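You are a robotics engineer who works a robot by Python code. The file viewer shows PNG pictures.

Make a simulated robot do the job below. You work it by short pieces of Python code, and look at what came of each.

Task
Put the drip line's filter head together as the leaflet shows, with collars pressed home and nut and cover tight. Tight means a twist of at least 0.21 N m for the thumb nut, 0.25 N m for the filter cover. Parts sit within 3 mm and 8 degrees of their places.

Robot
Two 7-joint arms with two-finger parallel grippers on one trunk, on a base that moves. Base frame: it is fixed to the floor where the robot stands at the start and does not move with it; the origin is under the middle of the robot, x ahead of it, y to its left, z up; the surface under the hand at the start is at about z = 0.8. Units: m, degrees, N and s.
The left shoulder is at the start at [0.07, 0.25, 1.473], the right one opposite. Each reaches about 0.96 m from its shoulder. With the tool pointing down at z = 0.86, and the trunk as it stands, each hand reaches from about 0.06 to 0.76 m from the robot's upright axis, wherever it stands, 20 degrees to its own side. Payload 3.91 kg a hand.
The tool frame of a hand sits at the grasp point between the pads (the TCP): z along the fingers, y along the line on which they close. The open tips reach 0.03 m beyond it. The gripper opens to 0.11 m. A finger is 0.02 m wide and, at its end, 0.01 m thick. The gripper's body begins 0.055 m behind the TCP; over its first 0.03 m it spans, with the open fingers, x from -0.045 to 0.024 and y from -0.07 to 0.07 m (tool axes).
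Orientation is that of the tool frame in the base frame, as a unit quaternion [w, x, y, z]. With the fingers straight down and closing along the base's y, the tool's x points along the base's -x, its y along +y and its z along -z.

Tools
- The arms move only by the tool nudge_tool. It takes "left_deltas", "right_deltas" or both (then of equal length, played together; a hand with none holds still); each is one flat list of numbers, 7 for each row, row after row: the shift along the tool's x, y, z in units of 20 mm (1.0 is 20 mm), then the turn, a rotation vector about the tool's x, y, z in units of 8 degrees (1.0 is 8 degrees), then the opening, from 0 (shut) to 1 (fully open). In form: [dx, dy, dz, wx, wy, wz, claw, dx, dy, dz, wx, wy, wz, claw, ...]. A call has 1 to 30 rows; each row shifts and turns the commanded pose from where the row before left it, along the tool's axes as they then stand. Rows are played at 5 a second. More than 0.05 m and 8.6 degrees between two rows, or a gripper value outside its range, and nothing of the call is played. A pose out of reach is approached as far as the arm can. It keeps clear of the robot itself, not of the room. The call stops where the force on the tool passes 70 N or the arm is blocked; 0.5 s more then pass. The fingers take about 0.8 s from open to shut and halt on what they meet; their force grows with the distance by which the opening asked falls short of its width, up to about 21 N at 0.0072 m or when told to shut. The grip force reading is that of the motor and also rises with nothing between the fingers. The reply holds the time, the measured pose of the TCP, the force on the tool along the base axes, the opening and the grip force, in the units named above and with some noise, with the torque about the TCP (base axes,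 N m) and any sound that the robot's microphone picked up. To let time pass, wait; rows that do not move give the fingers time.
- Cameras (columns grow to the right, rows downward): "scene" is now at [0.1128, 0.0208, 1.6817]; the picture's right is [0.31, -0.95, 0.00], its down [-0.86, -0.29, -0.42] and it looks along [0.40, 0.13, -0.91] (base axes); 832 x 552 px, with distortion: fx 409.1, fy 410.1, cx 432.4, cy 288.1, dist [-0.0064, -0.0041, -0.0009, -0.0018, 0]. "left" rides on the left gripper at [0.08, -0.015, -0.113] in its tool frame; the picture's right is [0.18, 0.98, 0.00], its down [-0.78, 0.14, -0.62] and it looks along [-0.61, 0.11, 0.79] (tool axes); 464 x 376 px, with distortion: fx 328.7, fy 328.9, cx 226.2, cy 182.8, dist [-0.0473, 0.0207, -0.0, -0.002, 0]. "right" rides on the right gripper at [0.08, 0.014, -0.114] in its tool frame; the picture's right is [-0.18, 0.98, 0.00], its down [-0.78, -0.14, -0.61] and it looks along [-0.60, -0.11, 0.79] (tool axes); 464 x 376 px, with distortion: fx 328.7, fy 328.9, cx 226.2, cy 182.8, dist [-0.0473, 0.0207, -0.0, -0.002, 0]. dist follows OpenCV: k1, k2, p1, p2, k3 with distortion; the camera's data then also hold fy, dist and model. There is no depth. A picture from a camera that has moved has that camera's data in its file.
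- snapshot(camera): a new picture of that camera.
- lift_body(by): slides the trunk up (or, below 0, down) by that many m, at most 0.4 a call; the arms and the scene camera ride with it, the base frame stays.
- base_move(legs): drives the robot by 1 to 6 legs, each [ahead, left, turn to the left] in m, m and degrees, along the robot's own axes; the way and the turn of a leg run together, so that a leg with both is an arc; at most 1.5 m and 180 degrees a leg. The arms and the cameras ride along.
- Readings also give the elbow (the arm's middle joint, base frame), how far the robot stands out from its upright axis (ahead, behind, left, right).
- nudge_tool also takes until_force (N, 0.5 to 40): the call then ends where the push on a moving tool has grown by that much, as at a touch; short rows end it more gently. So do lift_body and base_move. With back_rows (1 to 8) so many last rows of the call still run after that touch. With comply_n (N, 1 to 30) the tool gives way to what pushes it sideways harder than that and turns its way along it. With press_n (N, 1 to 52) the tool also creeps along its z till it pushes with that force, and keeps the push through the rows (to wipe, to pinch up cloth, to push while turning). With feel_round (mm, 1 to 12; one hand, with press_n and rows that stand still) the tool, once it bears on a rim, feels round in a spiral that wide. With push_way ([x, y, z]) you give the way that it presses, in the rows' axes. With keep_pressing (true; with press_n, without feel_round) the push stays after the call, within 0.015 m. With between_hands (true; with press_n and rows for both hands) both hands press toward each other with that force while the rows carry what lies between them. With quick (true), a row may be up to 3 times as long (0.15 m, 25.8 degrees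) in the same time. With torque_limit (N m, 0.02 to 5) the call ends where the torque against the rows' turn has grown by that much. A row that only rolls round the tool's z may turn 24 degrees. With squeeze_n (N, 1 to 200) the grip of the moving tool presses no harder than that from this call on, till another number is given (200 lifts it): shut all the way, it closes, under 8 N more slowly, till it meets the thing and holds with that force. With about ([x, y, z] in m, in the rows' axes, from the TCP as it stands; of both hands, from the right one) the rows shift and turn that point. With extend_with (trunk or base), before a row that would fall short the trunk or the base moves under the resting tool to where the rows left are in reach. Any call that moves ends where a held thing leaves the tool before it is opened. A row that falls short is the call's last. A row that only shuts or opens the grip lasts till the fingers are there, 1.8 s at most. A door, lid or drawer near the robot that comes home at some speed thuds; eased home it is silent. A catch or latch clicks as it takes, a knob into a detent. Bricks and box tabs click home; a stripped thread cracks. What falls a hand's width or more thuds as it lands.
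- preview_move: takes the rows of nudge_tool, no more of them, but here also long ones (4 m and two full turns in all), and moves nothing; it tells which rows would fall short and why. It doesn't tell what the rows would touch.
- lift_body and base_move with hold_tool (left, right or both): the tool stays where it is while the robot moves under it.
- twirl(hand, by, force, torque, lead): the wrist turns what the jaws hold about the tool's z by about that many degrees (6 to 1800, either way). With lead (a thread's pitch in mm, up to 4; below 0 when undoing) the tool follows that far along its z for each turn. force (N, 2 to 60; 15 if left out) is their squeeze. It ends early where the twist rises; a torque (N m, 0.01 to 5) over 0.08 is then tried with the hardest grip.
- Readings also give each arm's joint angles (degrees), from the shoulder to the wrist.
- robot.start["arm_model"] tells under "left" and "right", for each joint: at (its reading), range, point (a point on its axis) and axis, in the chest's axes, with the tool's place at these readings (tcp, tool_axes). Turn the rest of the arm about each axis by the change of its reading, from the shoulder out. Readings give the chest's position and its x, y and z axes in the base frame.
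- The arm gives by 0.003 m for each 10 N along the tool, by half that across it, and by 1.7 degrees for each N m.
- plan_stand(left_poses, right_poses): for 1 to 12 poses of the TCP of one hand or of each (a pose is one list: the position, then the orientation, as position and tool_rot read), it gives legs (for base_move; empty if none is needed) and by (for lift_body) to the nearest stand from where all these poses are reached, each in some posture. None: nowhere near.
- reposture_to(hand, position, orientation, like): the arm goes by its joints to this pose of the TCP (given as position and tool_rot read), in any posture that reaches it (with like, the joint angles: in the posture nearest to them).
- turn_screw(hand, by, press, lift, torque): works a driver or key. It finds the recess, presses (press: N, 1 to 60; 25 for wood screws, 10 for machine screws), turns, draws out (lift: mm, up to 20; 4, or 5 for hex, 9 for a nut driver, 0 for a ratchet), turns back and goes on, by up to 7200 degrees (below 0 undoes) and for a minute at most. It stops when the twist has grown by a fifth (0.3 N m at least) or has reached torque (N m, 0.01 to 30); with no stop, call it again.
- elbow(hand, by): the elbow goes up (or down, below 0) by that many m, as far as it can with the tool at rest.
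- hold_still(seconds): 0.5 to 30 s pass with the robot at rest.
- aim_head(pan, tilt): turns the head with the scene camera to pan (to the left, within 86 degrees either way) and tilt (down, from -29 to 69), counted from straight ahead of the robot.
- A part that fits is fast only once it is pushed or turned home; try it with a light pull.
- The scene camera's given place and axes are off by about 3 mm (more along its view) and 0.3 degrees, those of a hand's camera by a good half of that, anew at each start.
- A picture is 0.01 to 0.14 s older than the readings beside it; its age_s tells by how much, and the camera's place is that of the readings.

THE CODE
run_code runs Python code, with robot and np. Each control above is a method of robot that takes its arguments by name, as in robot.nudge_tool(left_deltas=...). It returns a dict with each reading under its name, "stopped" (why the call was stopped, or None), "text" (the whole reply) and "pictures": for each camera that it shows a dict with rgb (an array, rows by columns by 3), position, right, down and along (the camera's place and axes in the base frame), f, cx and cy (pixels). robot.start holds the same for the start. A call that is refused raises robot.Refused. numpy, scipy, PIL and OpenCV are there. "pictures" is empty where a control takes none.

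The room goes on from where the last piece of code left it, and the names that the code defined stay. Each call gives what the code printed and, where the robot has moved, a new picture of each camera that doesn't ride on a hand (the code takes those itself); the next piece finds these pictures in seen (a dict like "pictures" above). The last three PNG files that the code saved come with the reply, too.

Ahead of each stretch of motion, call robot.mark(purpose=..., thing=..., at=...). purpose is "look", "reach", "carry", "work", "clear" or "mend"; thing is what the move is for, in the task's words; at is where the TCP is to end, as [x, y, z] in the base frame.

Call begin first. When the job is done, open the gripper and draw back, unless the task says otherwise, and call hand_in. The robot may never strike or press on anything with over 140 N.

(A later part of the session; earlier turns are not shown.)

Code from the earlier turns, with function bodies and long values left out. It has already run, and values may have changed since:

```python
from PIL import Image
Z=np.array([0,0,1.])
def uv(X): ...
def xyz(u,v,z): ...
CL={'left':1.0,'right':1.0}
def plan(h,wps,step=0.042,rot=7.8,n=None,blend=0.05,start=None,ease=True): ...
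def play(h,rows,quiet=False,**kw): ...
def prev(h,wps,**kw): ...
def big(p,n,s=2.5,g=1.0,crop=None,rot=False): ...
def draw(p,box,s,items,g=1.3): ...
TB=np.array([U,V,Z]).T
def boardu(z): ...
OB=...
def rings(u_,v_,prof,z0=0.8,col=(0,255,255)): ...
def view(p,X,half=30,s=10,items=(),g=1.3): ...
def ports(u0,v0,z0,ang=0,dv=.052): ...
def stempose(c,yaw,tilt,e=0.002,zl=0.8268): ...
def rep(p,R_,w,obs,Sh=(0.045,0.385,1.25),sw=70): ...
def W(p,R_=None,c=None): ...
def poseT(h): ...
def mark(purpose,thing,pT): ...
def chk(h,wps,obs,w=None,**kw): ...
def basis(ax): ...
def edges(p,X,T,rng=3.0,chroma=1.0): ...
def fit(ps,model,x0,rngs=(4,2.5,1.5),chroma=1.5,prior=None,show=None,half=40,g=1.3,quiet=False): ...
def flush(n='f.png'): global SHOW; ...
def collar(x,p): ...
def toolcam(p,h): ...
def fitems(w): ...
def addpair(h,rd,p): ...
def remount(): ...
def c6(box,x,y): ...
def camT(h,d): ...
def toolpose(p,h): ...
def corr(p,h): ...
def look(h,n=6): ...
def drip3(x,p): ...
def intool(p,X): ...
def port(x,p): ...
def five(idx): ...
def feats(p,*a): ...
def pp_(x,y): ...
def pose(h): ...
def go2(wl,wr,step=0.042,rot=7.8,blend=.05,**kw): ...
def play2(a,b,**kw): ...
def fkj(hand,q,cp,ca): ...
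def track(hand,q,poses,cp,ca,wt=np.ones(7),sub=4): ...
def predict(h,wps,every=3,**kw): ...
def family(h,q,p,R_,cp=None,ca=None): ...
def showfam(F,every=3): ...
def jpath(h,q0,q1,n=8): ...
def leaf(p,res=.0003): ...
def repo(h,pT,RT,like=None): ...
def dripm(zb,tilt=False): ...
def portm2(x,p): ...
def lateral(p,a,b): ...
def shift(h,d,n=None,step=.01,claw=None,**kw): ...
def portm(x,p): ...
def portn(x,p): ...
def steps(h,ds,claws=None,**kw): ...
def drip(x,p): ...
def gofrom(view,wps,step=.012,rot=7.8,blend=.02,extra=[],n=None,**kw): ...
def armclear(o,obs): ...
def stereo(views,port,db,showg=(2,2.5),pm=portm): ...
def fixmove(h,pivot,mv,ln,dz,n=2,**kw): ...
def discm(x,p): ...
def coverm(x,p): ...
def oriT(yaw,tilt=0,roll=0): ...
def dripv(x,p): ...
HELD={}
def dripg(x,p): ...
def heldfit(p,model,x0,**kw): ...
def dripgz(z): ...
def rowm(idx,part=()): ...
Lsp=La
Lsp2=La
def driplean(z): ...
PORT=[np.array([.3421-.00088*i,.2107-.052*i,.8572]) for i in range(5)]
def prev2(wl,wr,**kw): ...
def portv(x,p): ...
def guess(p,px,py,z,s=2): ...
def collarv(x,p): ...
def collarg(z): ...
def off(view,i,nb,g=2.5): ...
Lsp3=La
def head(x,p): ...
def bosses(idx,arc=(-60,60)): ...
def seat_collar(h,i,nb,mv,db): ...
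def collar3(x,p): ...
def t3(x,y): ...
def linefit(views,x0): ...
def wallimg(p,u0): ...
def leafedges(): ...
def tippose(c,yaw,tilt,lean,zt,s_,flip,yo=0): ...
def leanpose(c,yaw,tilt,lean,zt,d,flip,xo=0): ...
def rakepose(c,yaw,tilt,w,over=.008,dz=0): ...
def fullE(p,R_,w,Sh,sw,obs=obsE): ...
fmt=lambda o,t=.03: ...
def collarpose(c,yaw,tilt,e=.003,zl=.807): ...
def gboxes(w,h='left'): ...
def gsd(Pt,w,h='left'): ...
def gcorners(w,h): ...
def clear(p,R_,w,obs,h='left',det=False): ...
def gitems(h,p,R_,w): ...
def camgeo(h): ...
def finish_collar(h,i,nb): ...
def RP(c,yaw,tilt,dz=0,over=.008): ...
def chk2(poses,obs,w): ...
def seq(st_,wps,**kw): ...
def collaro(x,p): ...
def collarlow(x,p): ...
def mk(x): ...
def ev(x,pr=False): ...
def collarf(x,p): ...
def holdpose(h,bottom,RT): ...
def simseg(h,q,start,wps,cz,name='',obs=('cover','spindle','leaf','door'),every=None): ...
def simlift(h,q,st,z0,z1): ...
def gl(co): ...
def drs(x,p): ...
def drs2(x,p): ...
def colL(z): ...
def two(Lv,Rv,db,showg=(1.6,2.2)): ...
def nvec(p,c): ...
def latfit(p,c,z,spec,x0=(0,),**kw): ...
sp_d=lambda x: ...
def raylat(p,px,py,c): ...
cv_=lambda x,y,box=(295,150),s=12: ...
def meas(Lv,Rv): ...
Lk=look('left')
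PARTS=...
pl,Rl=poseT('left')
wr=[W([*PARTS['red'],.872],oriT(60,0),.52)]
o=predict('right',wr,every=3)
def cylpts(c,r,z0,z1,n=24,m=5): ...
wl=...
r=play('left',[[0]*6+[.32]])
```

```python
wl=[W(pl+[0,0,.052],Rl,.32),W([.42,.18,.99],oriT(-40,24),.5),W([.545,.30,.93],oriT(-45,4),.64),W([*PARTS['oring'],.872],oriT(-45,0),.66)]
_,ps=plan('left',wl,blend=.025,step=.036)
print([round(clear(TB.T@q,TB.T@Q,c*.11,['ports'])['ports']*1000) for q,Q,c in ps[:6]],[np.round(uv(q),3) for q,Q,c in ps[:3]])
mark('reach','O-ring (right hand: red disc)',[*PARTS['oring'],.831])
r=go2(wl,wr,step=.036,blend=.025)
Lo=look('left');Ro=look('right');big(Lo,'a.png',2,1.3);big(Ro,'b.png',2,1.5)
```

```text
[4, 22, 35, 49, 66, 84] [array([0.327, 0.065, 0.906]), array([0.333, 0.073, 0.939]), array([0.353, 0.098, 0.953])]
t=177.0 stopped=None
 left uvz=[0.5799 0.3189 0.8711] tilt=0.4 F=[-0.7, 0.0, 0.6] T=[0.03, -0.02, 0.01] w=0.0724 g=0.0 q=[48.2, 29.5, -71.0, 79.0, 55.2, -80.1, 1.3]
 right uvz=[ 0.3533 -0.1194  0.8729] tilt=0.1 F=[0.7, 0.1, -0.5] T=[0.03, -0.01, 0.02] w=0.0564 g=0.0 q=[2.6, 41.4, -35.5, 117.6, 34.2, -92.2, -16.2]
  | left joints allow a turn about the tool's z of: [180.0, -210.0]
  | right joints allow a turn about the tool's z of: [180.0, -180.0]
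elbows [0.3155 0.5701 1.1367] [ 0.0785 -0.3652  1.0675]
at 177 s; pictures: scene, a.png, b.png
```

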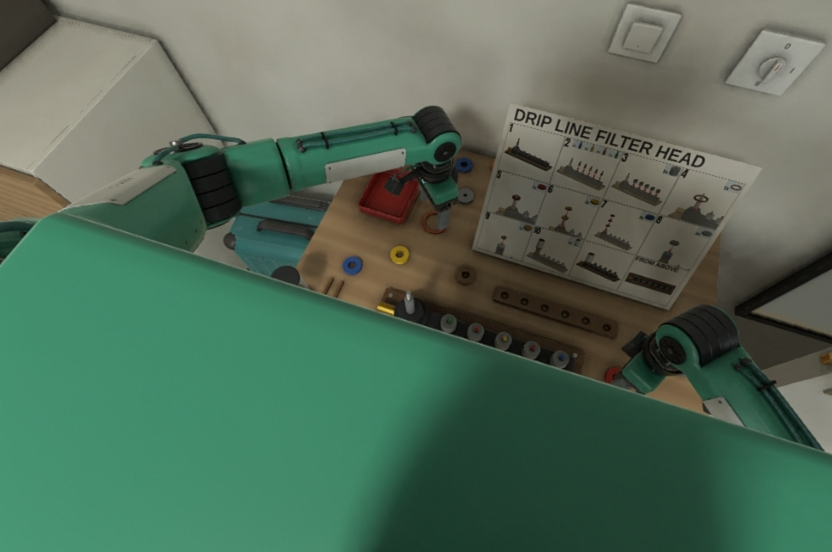

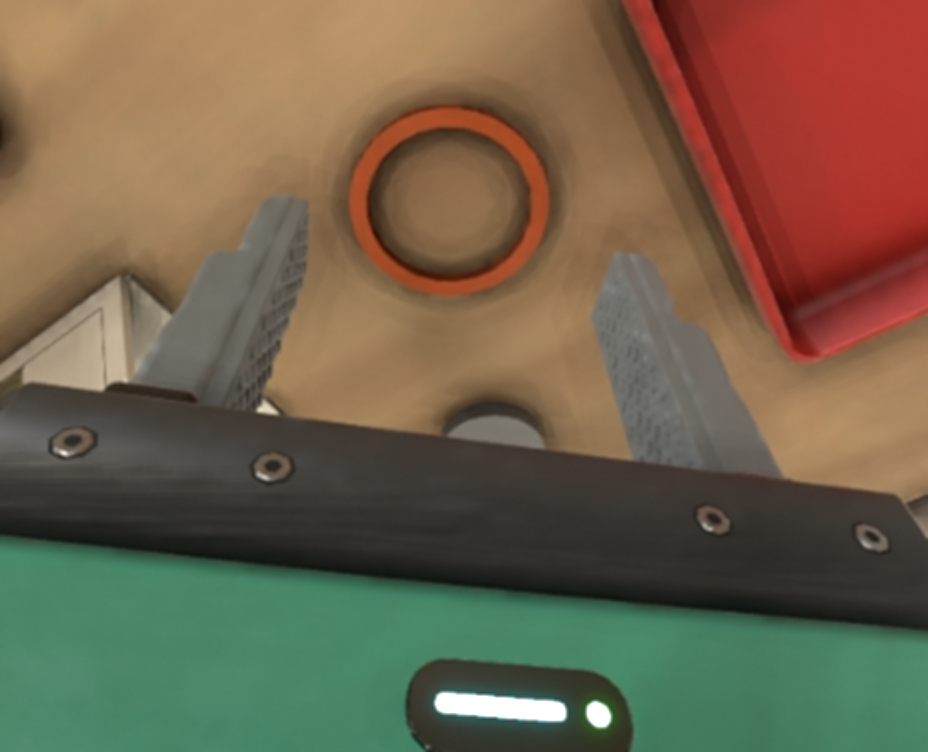

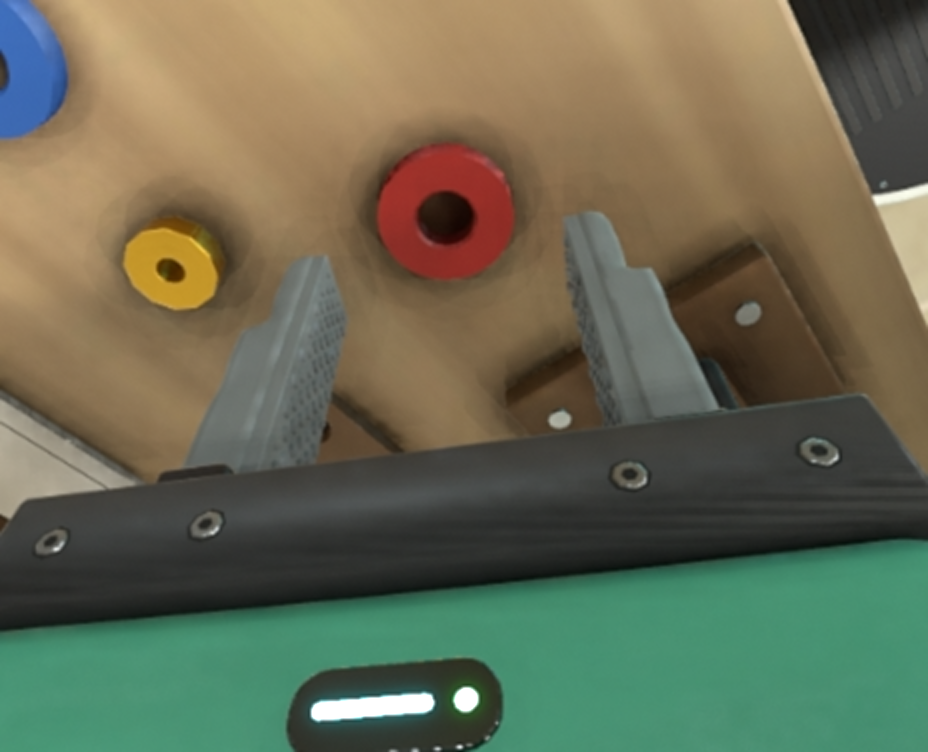

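```python
def ringm(x,p): return xyz(x[0],x[1],.8),Z,[('c',x[2],x[3],'far'),('c',x[2],0,'near'),('c',x[4],x[3],'near'),('c',x[4],0,(140,220))]
g0=guess(Lo,450,200,.803);print(g0)
xo=fit(Lo,ringm,[*g0,.0295,.004,.024],rngs=(4,2.5,1.5),show=1,g=1.5,chroma=3)
g0=guess(Ro,446,216,.809);print(g0)
xr=fit(Ro,discm,[*g0,.020,.008,.0085],show=1,g=1.7)
g0=guess(Ro,170,268,.812);xn=fit(Ro,discm,[*g0,.015,.012,.0042],show=1,g=1.5)
flush()
big(Lo,'a.png',8,1.5,(165,40,285,160));big(Ro,'b.png',8,1.7,(165,50,285,170))
```

```text
[0.5792 0.3176]
fit [0.5761 0.3194 0.0269 0.0172 0.0222] med res 0.00
[ 0.3555 -0.119 ]
fit [ 0.3572 -0.1173  0.0206  0.0055  0.0086] med res 0.08
fit [ 0.4284 -0.1609  0.0137  0.0145  0.0041] med res 0.03
at 177 s; pictures: f.png, a.png, b.png
```

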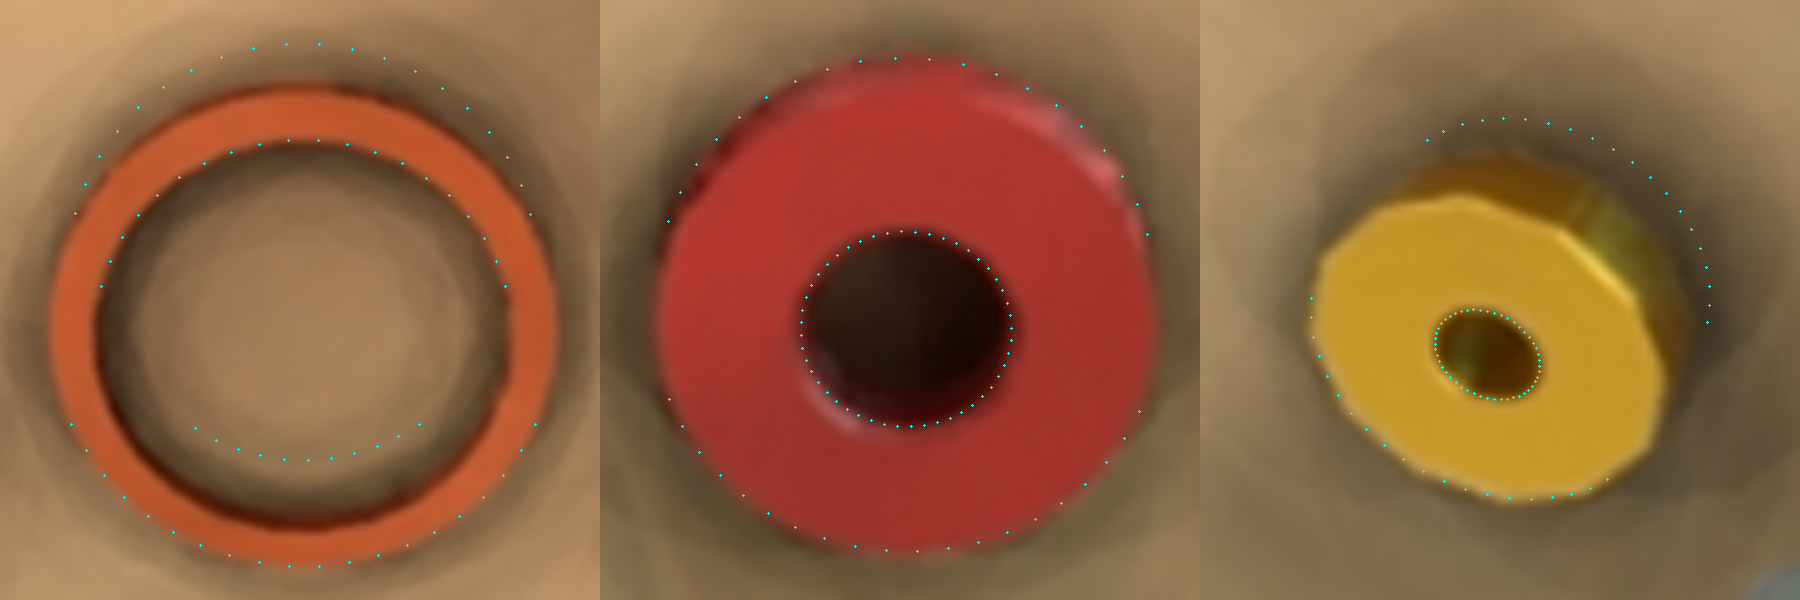

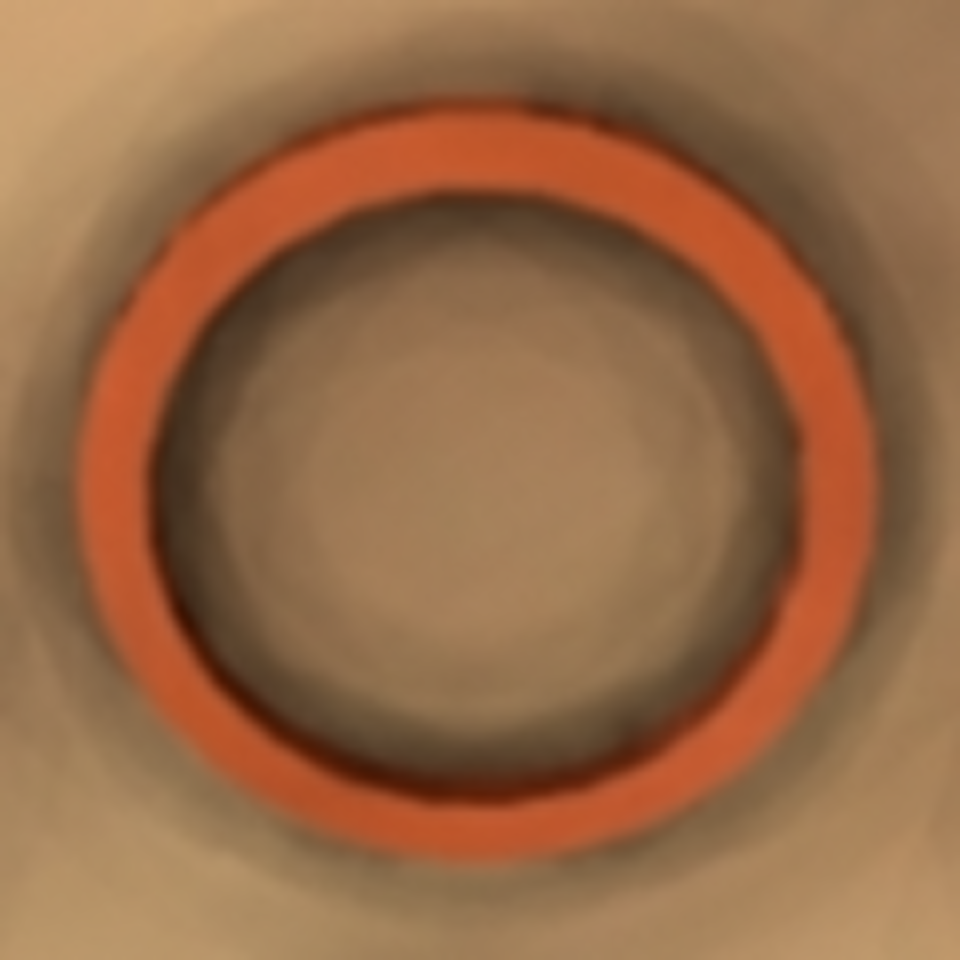

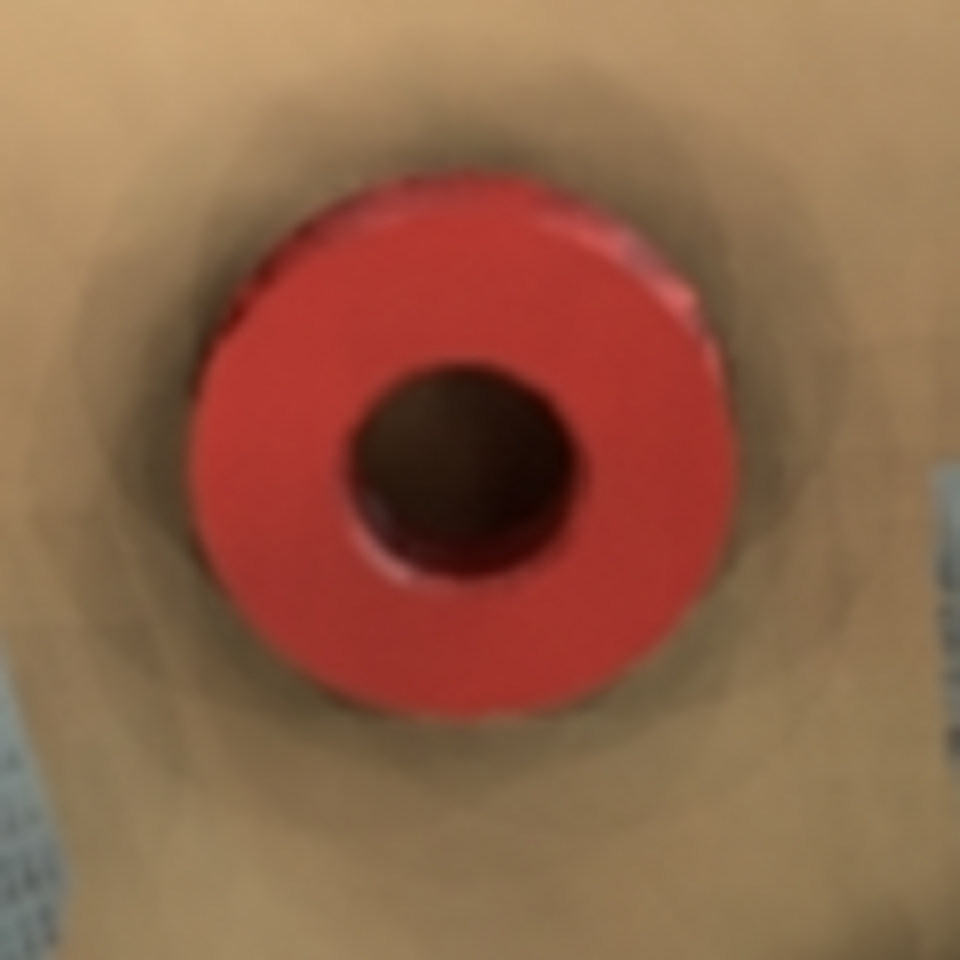

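```python
def topm(z): return lambda x,p:(xyz(x[0],x[1],z),Z,[('c',x[2],0,(75,285)),('c',x[3],0,'all')])
xo=fit(Lo,topm(.804),[.5792,.3176,.029,.024],rngs=(3,2,1.2),show=1,g=1.5,chroma=3)
xr=fit(Ro,topm(.808),[.3562,-.118,.0203,.0085],rngs=(3,2,1.2),show=1,g=1.7)
xn=fit(Ro,topm(.811),[.429,-.161,.014,.004],rngs=(3,2,1.2),show=1,g=1.5)
flush()
# size of the head from the earlier views
for v_ in (Lsp,Lsp2,Lsp3): print(uv(v_['position']),uv(v_['tp']))
```

```text
fit [0.581  0.3159 0.029  0.024 ] med res 0.04
fit [ 0.3564 -0.1182  0.0202  0.0085] med res 0.06
fit [ 0.4309 -0.1605  0.014   0.0042] med res 0.11
[0.2632 0.1958 1.0348] [0.3404 0.2105 0.9227]
[0.2653 0.1969 1.0219] [0.3427 0.2116 0.91  ]
[0.2632 0.1969 1.0488] [0.3412 0.212  0.9374]
at 177 s; pictures: f.png
```

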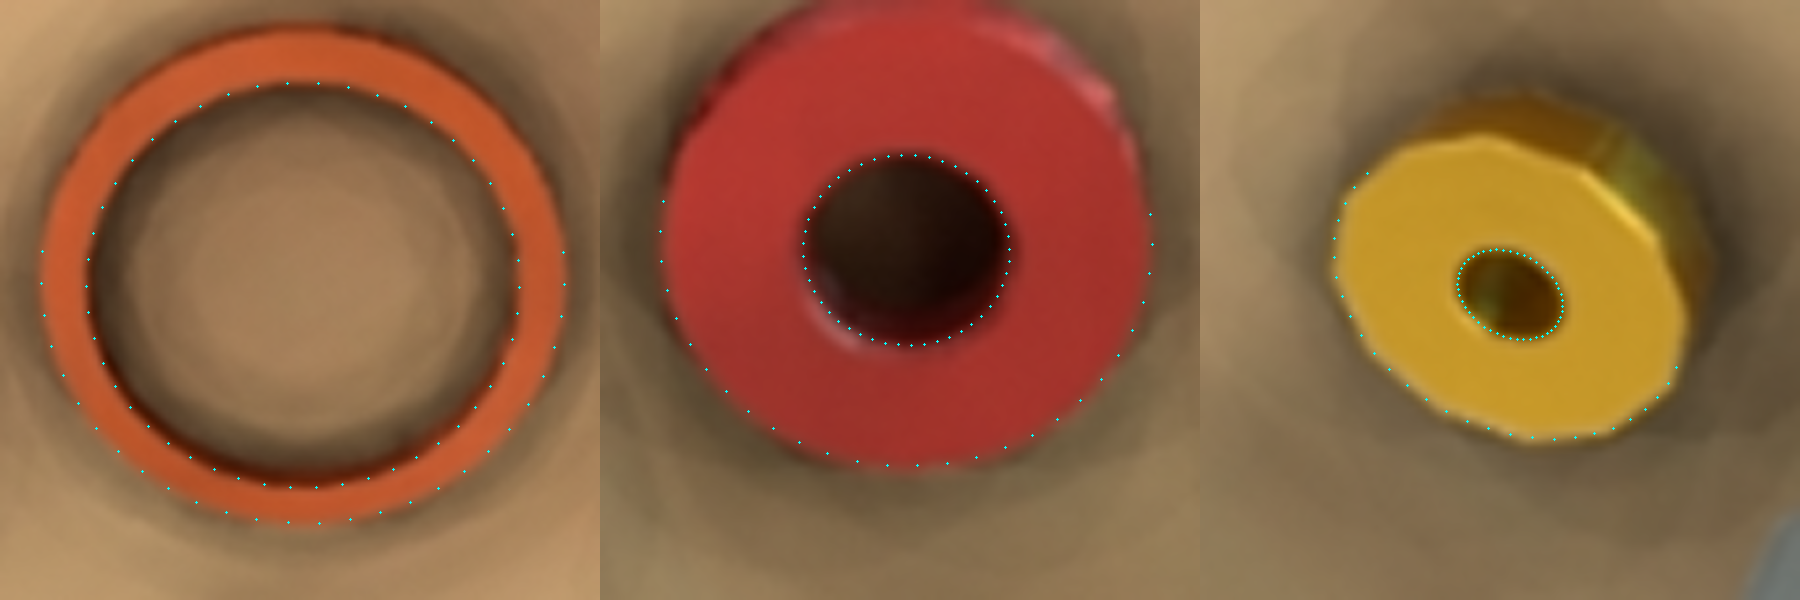

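```python
def rowsfrom(view,wps,n,blend=.02,ease=True): return plan(view['h'],wps,n=n,blend=blend,start=(view['tp'],view['tR']),ease=ease)[0]
a_=rowsfrom(Lo,[W([*xo[:2],.85],oriT(-45,0),.64),W([*xo[:2],.8345],oriT(-45,0),.61)],4)
b_=rowsfrom(Ro,[W([*xr[:2],.85],oriT(60,0),.5),W([*xr[:2],.8335],oriT(60,0),.46)],4)
r=play2(a_,b_)
Lo2=look('left');Ro2=look('right')
xo2=fit(Lo2,topm(.804),xo,rngs=(3,2,1.2),show=1,g=1.5,chroma=3);print(uv(Lo2['tp']),intool(Lo2,xyz(*xo2[:2],.8))*1000)
xr2=fit(Ro2,topm(.808),xr,rngs=(3,2,1.2),show=1,g=1.7);print(uv(Ro2['tp']),intool(Ro2,xyz(*xr2[:2],.8))*1000);flush()
big(Lo2,'a.png',4,1.4,(110,40,360,200));big(Ro2,'b.png',4,1.6,(110,40,360,200))
```

```text
t=178.3 stopped=None
 left uvz=[0.5808 0.3141 0.8334] tilt=0.2 F=[0.0, 0.9, 0.6] T=[0.01, 0.0, 0.02] w=0.0673 g=0.0 q=[46.3, 26.9, -71.4, 73.6, 53.8, -76.3, 0.0]
 right uvz=[ 0.3556 -0.1197  0.8324] tilt=0.2 F=[0.1, -0.4, 0.1] T=[0.01, 0.0, 0.01] w=0.0506 g=0.0 q=[2.1, 39.9, -37.1, 111.8, 32.3, -87.3, -18.1]
  | left joints allow a turn about the tool's z of: [180.0, -210.0]
  | right joints allow a turn about the tool's z of: [180.0, -180.0]
elbows [0.3117 0.551  1.1237] [ 0.0705 -0.3593  1.0549]
fit [0.5816 0.3163 0.029  0.024 ] med res 0.07
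[0.5811 0.3145 0.8331] [ 0.872   1.598  33.1092]
fit [ 0.3545 -0.1189  0.02    0.0083] med res 0.01
[ 0.3548 -0.1203  0.8319] [-1.1159  0.8169 31.9164]
at 178 s; pictures: scene, f.png, a.png, b.png
```

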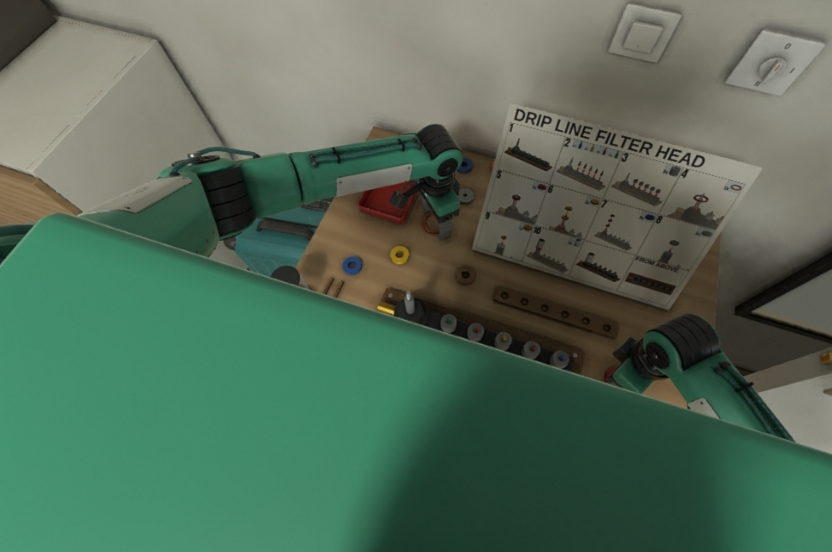

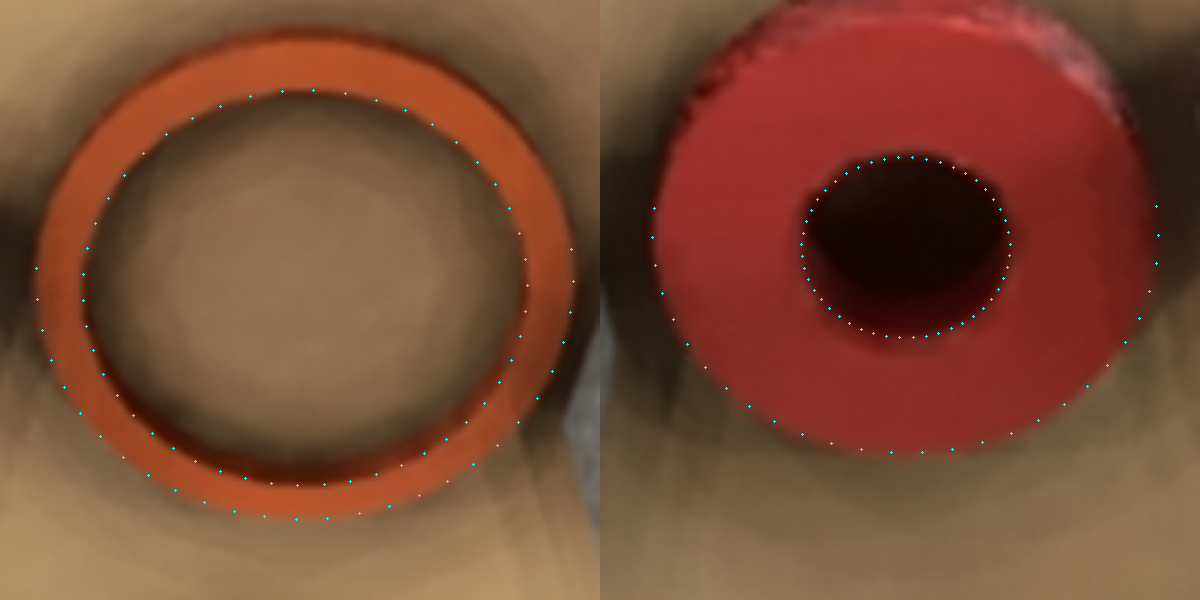

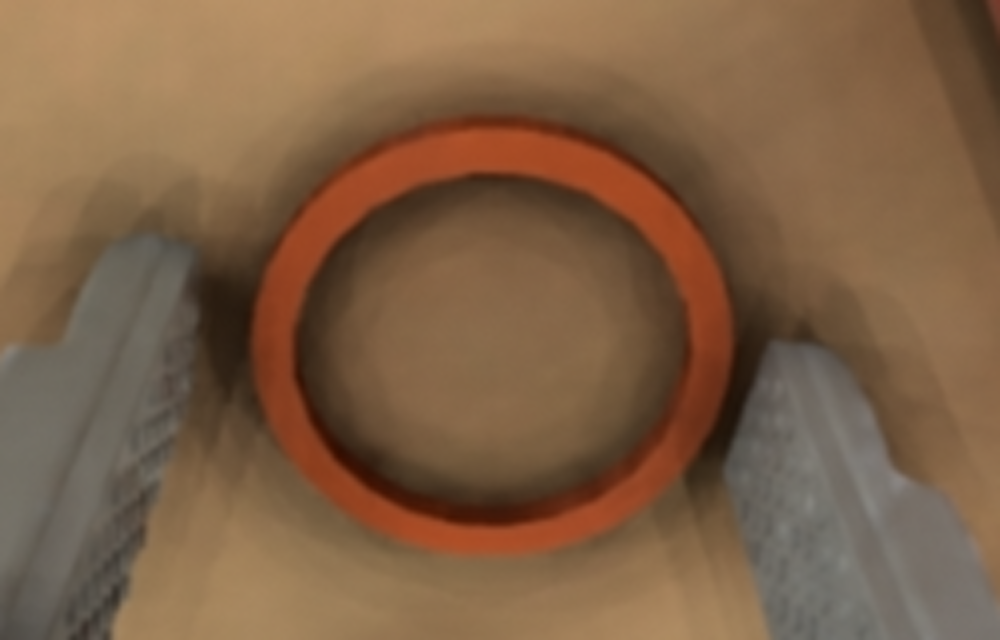

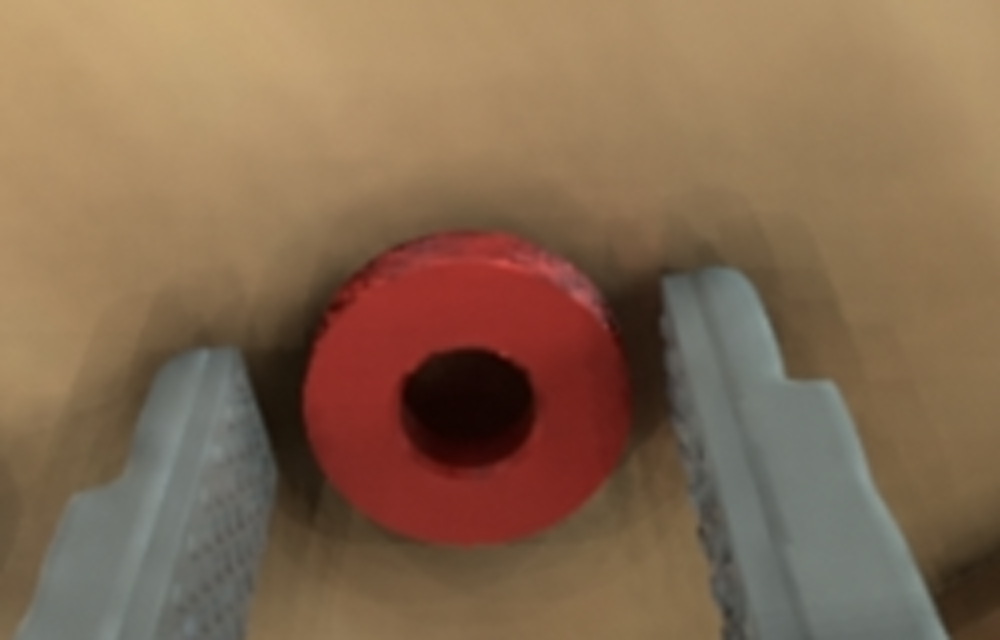

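```python
cl_=CL['left'];cr_=CL['right']
a_=[[.0006/.02,.0012/.02,.0015/.02,0,0,0,cl_]]+[[0,0,.0009/.02,0,0,0,cl_]]*3+[[0,0,-.0007/.02,0,0,0,cl_],[0]*7]
b_=[[0]*6+[cr_]]*5+[[0]*7]
r=play2(a_,b_,until_force=2.0,back_rows=2)
Lo3=look('left');Ro3=look('right')
xo3=fit(Lo3,topm(.804),xo2,rngs=(3,2,1.2),show=1,g=1.5,chroma=3);HELD['left']=intool(Lo3,xyz(*xo3[:2],.8));print(uv(Lo3['tp']),HELD['left']*1000)
xr3=fit(Ro3,topm(.808),xr2,rngs=(3,2,1.2),show=1,g=1.7);HELD['right']=intool(Ro3,xyz(*xr3[:2],.8));print(uv(Ro3['tp']),HELD['right']*1000);flush()
big(Lo3,'a.png',4,1.4,(110,40,360,200));big(Ro3,'b.png',4,1.6,(110,40,360,200))
```

```text
t=180.3 stopped=None
 left uvz=[0.5818 0.3153 0.8306] tilt=0.3 F=[-0.8, 0.4, -0.2] T=[-0.01, 0.02, 0.01] w=0.0552 g=20.9 q=[46.1, 26.9, -71.3, 73.1, 54.0, -75.8, -0.5]
 right uvz=[ 0.3554 -0.1192  0.8337] tilt=0.2 F=[0.5, 0.4, 0.7] T=[0.03, -0.02, -0.02] w=0.0379 g=21.0 q=[2.1, 39.8, -37.3, 112.0, 32.0, -87.5, -17.9]
  | left joints allow a turn about the tool's z of: [180.0, -210.0]
  | right joints allow a turn about the tool's z of: [180.0, -180.0]
elbows [0.3136 0.5549 1.1242] [ 0.0744 -0.3606  1.0605]
fit [0.5824 0.3147 0.0289 0.0241] med res 0.00
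[0.5824 0.3148 0.8305] [ 0.0161  0.0794 30.5468]
fit [ 0.3563 -0.1174  0.0199  0.0084] med res 0.01
[ 0.3555 -0.1189  0.8333] [-1.7881 -0.0453 33.3172]
at 180 s; pictures: scene, f.png, a.png, b.png
```

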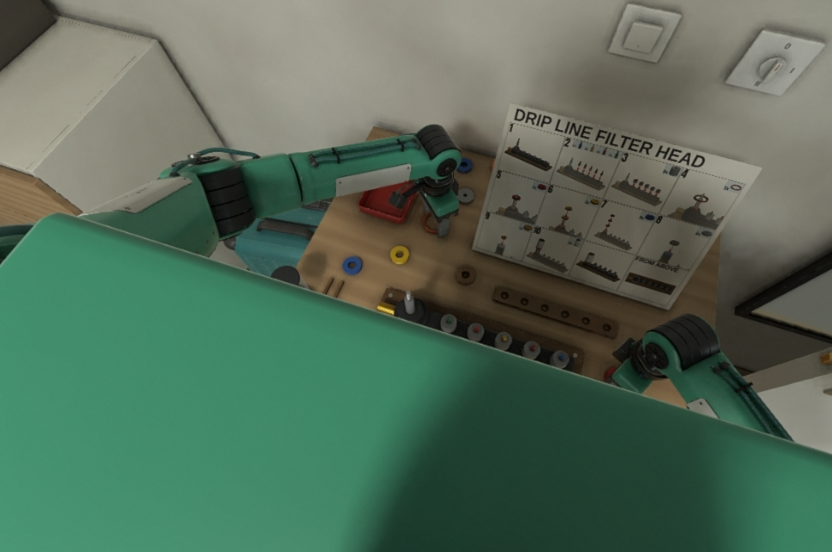

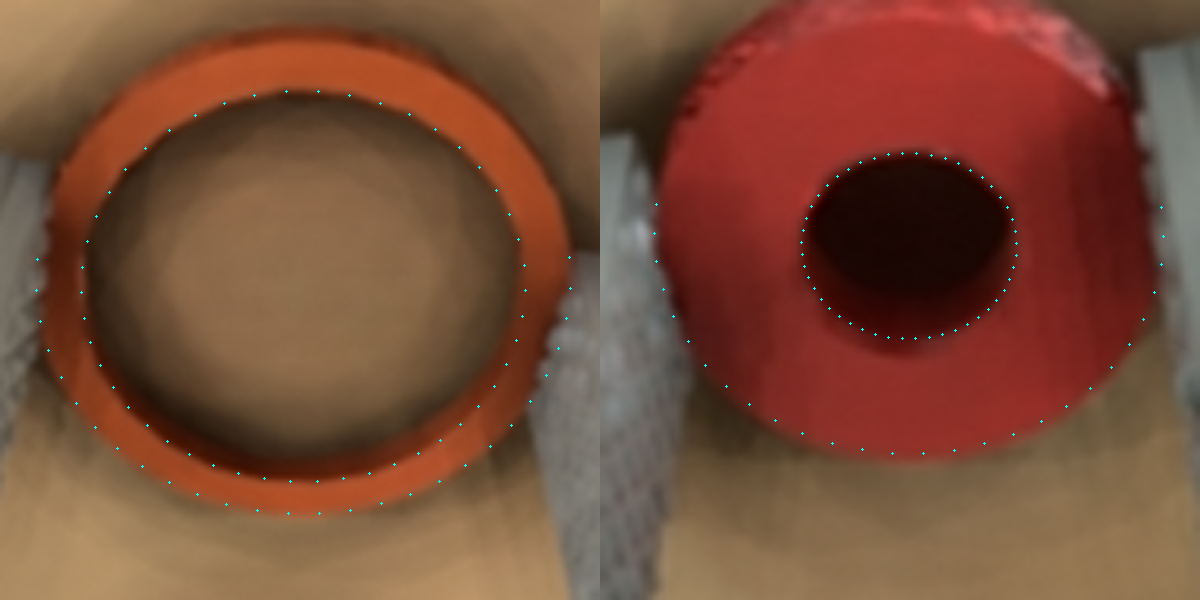

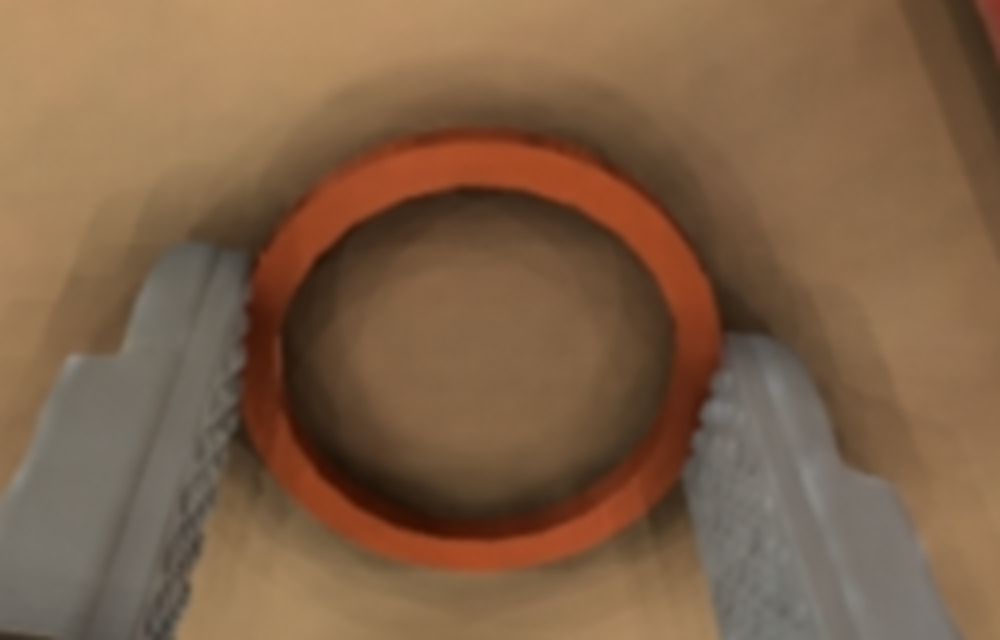

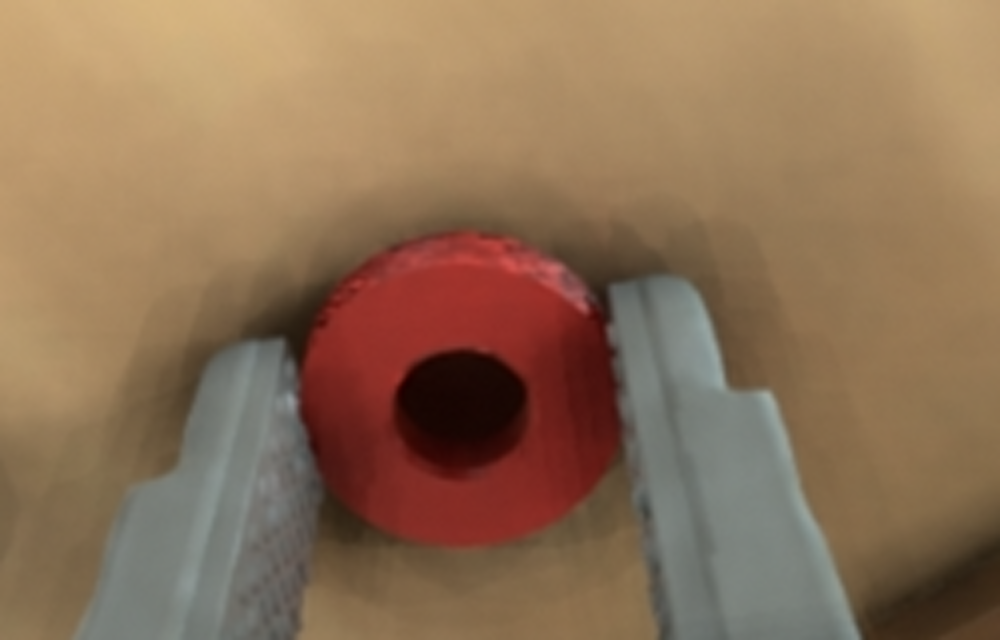

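```python
HELD['right']=np.array([-.0014,0,.0326]);HELD['left']=np.array([0,0,.0306])
HA=np.array([.3434,.2865])
RL=oriT(-45,0)
wl=[W([.575,.314,.875],RL,0),W([.47,.305,.985],RL,0),W([*HA,.985],RL,0)]
o=predict('left',wl+[W([*HA,.89],RL,0)],every=2);armclear(o,['cover','leaf'])
for yw in (60,90):
    RR=oriT(yw,0)
    wr=[W([.355,-.115,.88],oriT(60,0),0),W([.355,-.04,.965],RR,0),W([.35,.05,.975],RR,0)]
    o=predict('right',wr+[W([*HA,.985],RR,0),W([*HA,.9],RR,0)],every=2);armclear(o,['door','leaf','ports'])
    prev('right',wr+[W([*HA,.985],RR,0),W([*HA,.9],RR,0)])
```

```text
0 [ 47.  28. -71.  76.  55. -78.   0.] elbow [0.313 0.558 1.131] wrist [0.579 0.315 1.043]
2 [ 48.  34. -70.  93.  56. -86.   8.] elbow [0.3   0.596 1.148] wrist [0.533 0.31  1.109]
4 [ 47.  39. -69. 108.  57. -92.  17.] elbow [0.285 0.624 1.159] wrist [0.473 0.305 1.163]
6 [ 43.  42. -70. 122.  55. -95.  27.] elbow [0.262 0.64  1.152] wrist [0.393 0.294 1.175]
8 [ 37.  42. -75. 124.  46. -92.  30.] elbow [0.235 0.641 1.13 ] wrist [0.343 0.287 1.127]
10 [ 35.  41. -77. 118.  43. -86.  28.] elbow [0.225 0.636 1.118] wrist [0.343 0.287 1.08 ]
arm clearance {'cover': 140, 'leaf': 85}
0 [  3.  40. -37. 115.  33. -91. -17.] elbow [ 0.078 -0.362  1.06 ] wrist [ 0.356 -0.117  1.046]
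2 [   8.   37.  -37.  123.   34. -102.  -11.] elbow [ 0.105 -0.343  1.049] wrist [ 0.355 -0.077  1.113]
4 [  14.   28.  -42.  125.   33. -113.   -5.] elbow [ 0.145 -0.288  1.026] wrist [ 0.353 -0.012  1.158]
6 [  22.   21.  -54.  122.   33. -115.    6.] elbow [ 0.2   -0.24   1.025] wrist [0.35  0.068 1.166]
8 [  28.   12.  -62.  115.   33. -115.   14.] elbow [ 0.24  -0.177  1.028] wrist [0.347 0.149 1.169]
10 [  31.    1.  -66.  106.   32. -115.   17.] elbow [ 0.257 -0.102  1.033] wrist [0.345 0.229 1.173]
12 [  31.   -5.  -70.   95.   28. -109.   17.] elbow [ 0.253 -0.058  1.035] wrist [0.343 0.286 1.136]
14 [  29.   -4.  -71.   90.   27. -102.   15.] elbow [ 0.243 -0.065  1.028] wrist [0.343 0.286 1.09 ]
arm clearance {'door': 133, 'leaf': 239, 'ports': 108}
15 rows: every row is in reach
0 [  3.  40. -37. 114.  33. -90. -17.] elbow [ 0.078 -0.362  1.06 ] wrist [ 0.356 -0.117  1.045]
2 [  9.  40. -40. 121.  36. -99. -22.] elbow [ 0.108 -0.359  1.062] wrist [ 0.355 -0.086  1.103]
4 [  16.   36.  -45.  125.   38. -106.  -29.] elbow [ 0.149 -0.338  1.057] wrist [ 0.355 -0.043  1.145]
6 [  21.   26.  -51.  124.   35. -113.  -26.] elbow [ 0.187 -0.273  1.033] wrist [0.351 0.034 1.163]
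8 [  26.   16.  -59.  118.   34. -115.  -19.] elbow [ 0.224 -0.207  1.027] wrist [0.348 0.113 1.168]
10 [  30.    6.  -65.  110.   33. -115.  -14.] elbow [ 0.252 -0.138  1.03 ] wrist [0.346 0.192 1.171]
12 [  32.   -4.  -68.  100.   30. -113.  -12.] elbow [ 0.26  -0.066  1.038] wrist [0.344 0.271 1.17 ]
14 [  30.   -4.  -71.   92.   27. -105.  -14.] elbow [ 0.247 -0.063  1.03 ] wrist [0.343 0.287 1.106]
15 [  29.   -4.  -71.   90.   27. -102.  -15.] elbow [ 0.243 -0.065  1.028] wrist [0.343 0.287 1.09 ]
arm clearance {'door': 109, 'leaf': 239, 'ports': 108}
16 rows: every row is in reach
at 180 s; pictures: scene
```

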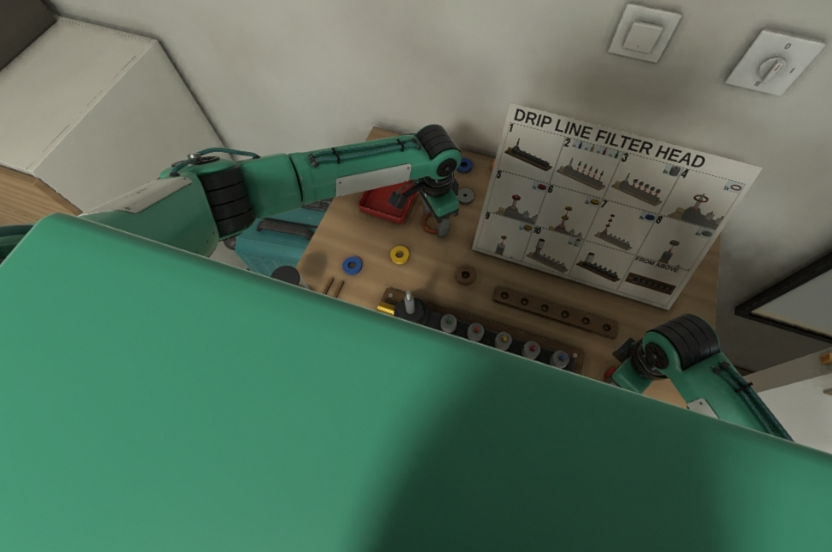

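```python
wr=[W([.355,-.117,.875],oriT(60,0),0),W([.354,-.07,.945],oriT(70,0),0),W([.352,.02,.96],oriT(78,0),0)]
mark('carry','O-ring to the filter head',[*HA,.885])
r=go2(wl,wr,step=.036,blend=.04)
Lh1=look('left');db=uv(Lh1['tp']+Lh1['tR']@HELD['left']);print(db)
it=rings(*HA,[(.032,.852),(.0238,.852),(.0238,.867),(.0075,.867),(.0075,.918),(.004,.942)],z0=0,col=(255,255,0))+rings(*db[:2],[(.029,.004),(.024,.004)],z0=db[2])
Image.fromarray(draw(Lh1,(110,0,340,200),5,it,2)).save('a.png');big(Lh1,'b.png',7,2.5,(150,0,310,150))
```

```text
t=183.6 stopped=None
 left uvz=[0.3429 0.2886 0.986 ] tilt=0.3 F=[0.0, -0.2, -0.1] T=[0.0, 0.02, 0.02] w=0.0552 g=20.6 q=[40.3, 42.4, -72.2, 129.1, 51.1, -97.6, 33.0]
 right uvz=[0.3522 0.0218 0.9584] tilt=0.1 F=[-0.7, -0.9, 0.2] T=[0.0, -0.05, 0.0] w=0.0379 g=21.4 q=[25.5, 31.9, -58.2, 123.7, 39.7, -106.1, -9.6]
  | left joints allow a turn about the tool's z of: [220.0, -160.0]
  | right joints allow a turn about the tool's z of: [190.0, -210.0]
elbows [0.2494 0.6421 1.142 ] [ 0.2069 -0.3078  1.0627]
[0.3432 0.2884 0.9559]
at 184 s; pictures: scene, a.png, b.png
```

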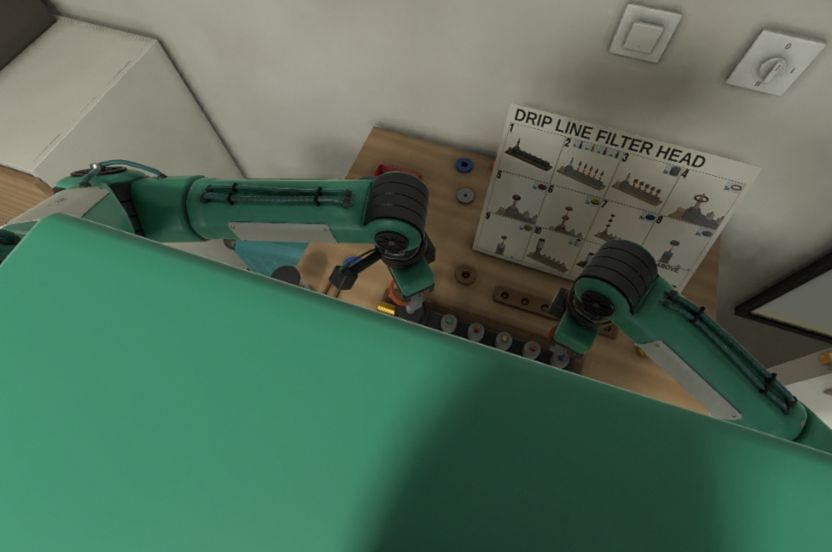

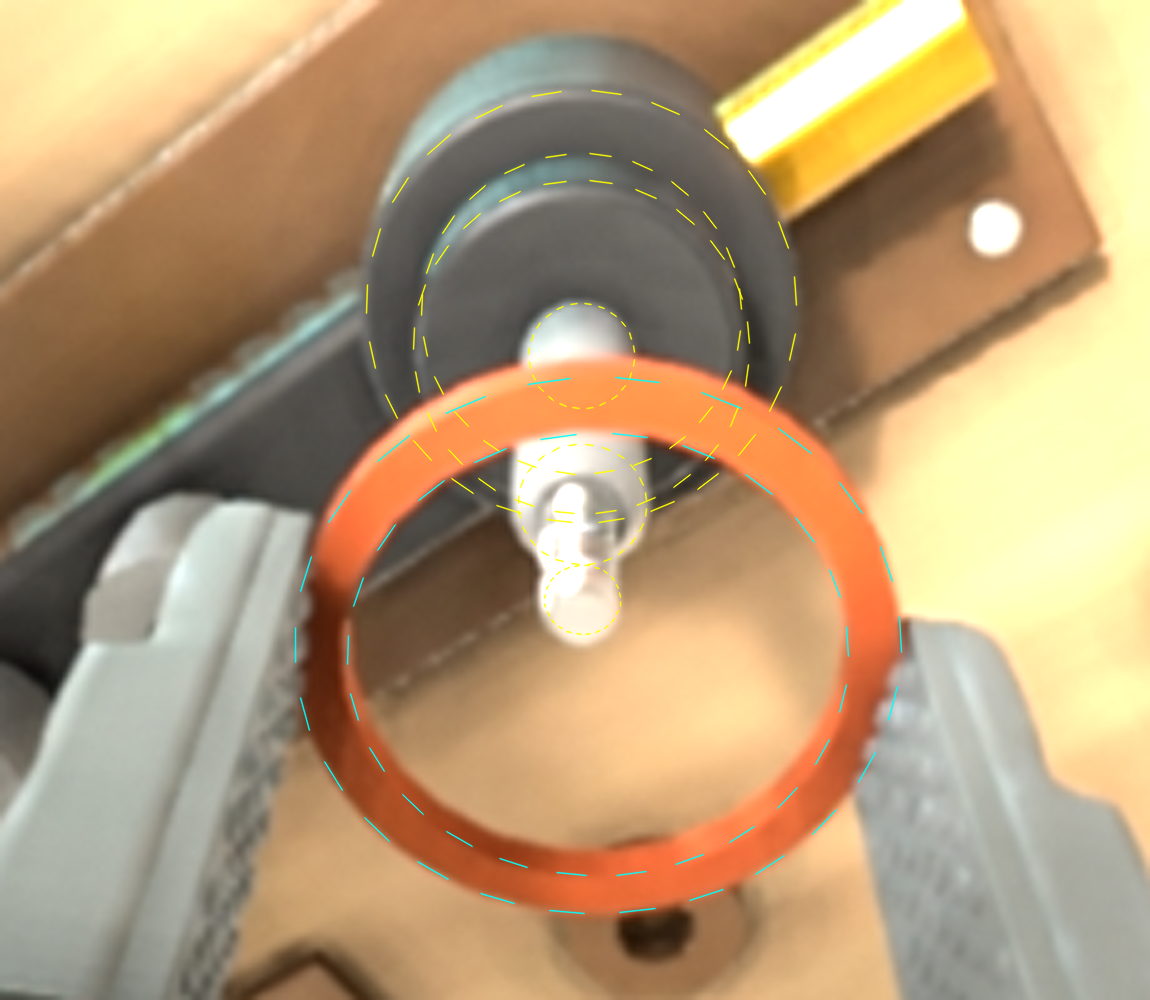

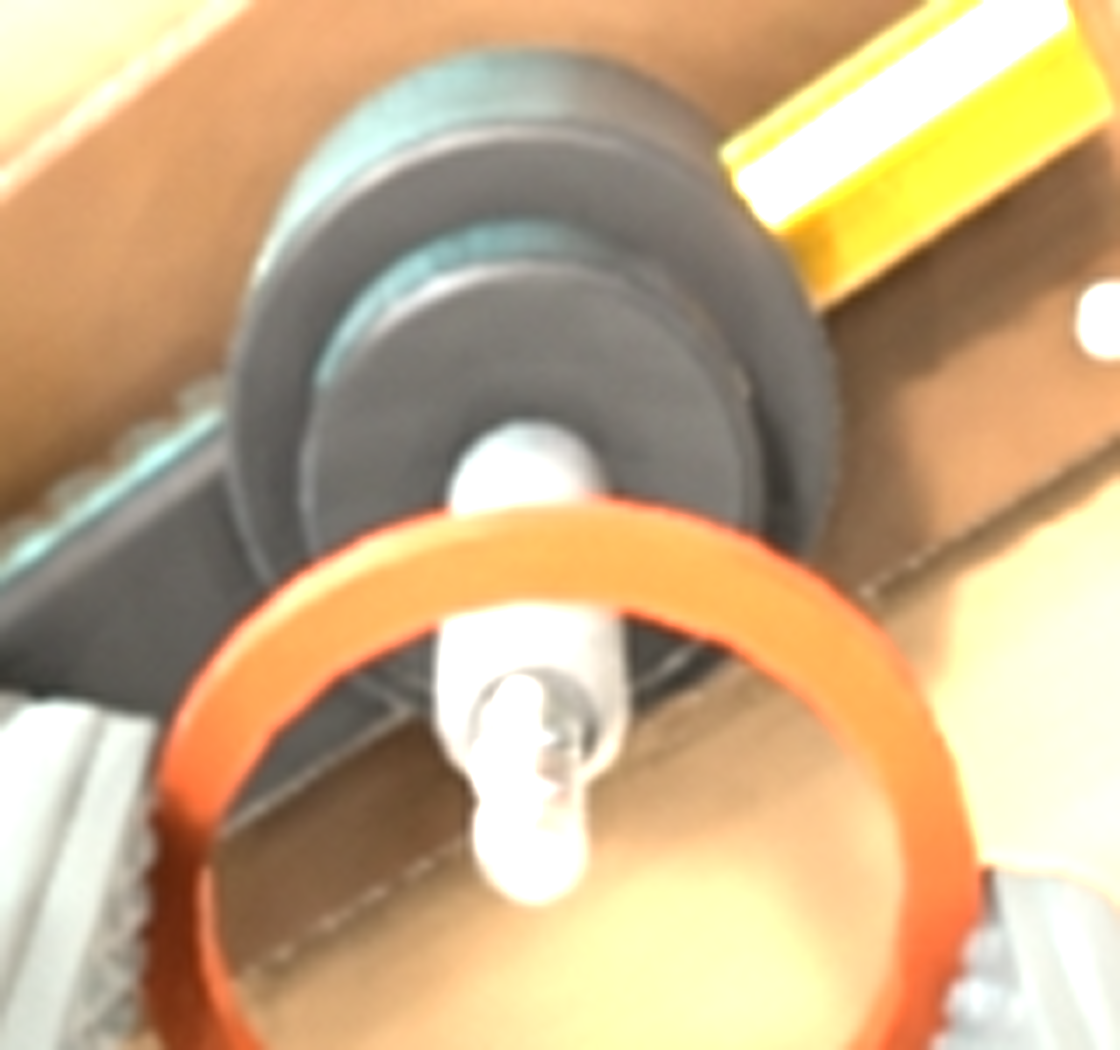

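```python
big(Lh1,'b.png',9,1.1,(165,0,285,140))
big(Lsp,'a.png',6,1.5,(300,20,464,200))
```

```text
at 184 s; pictures: b.png, a.png
```

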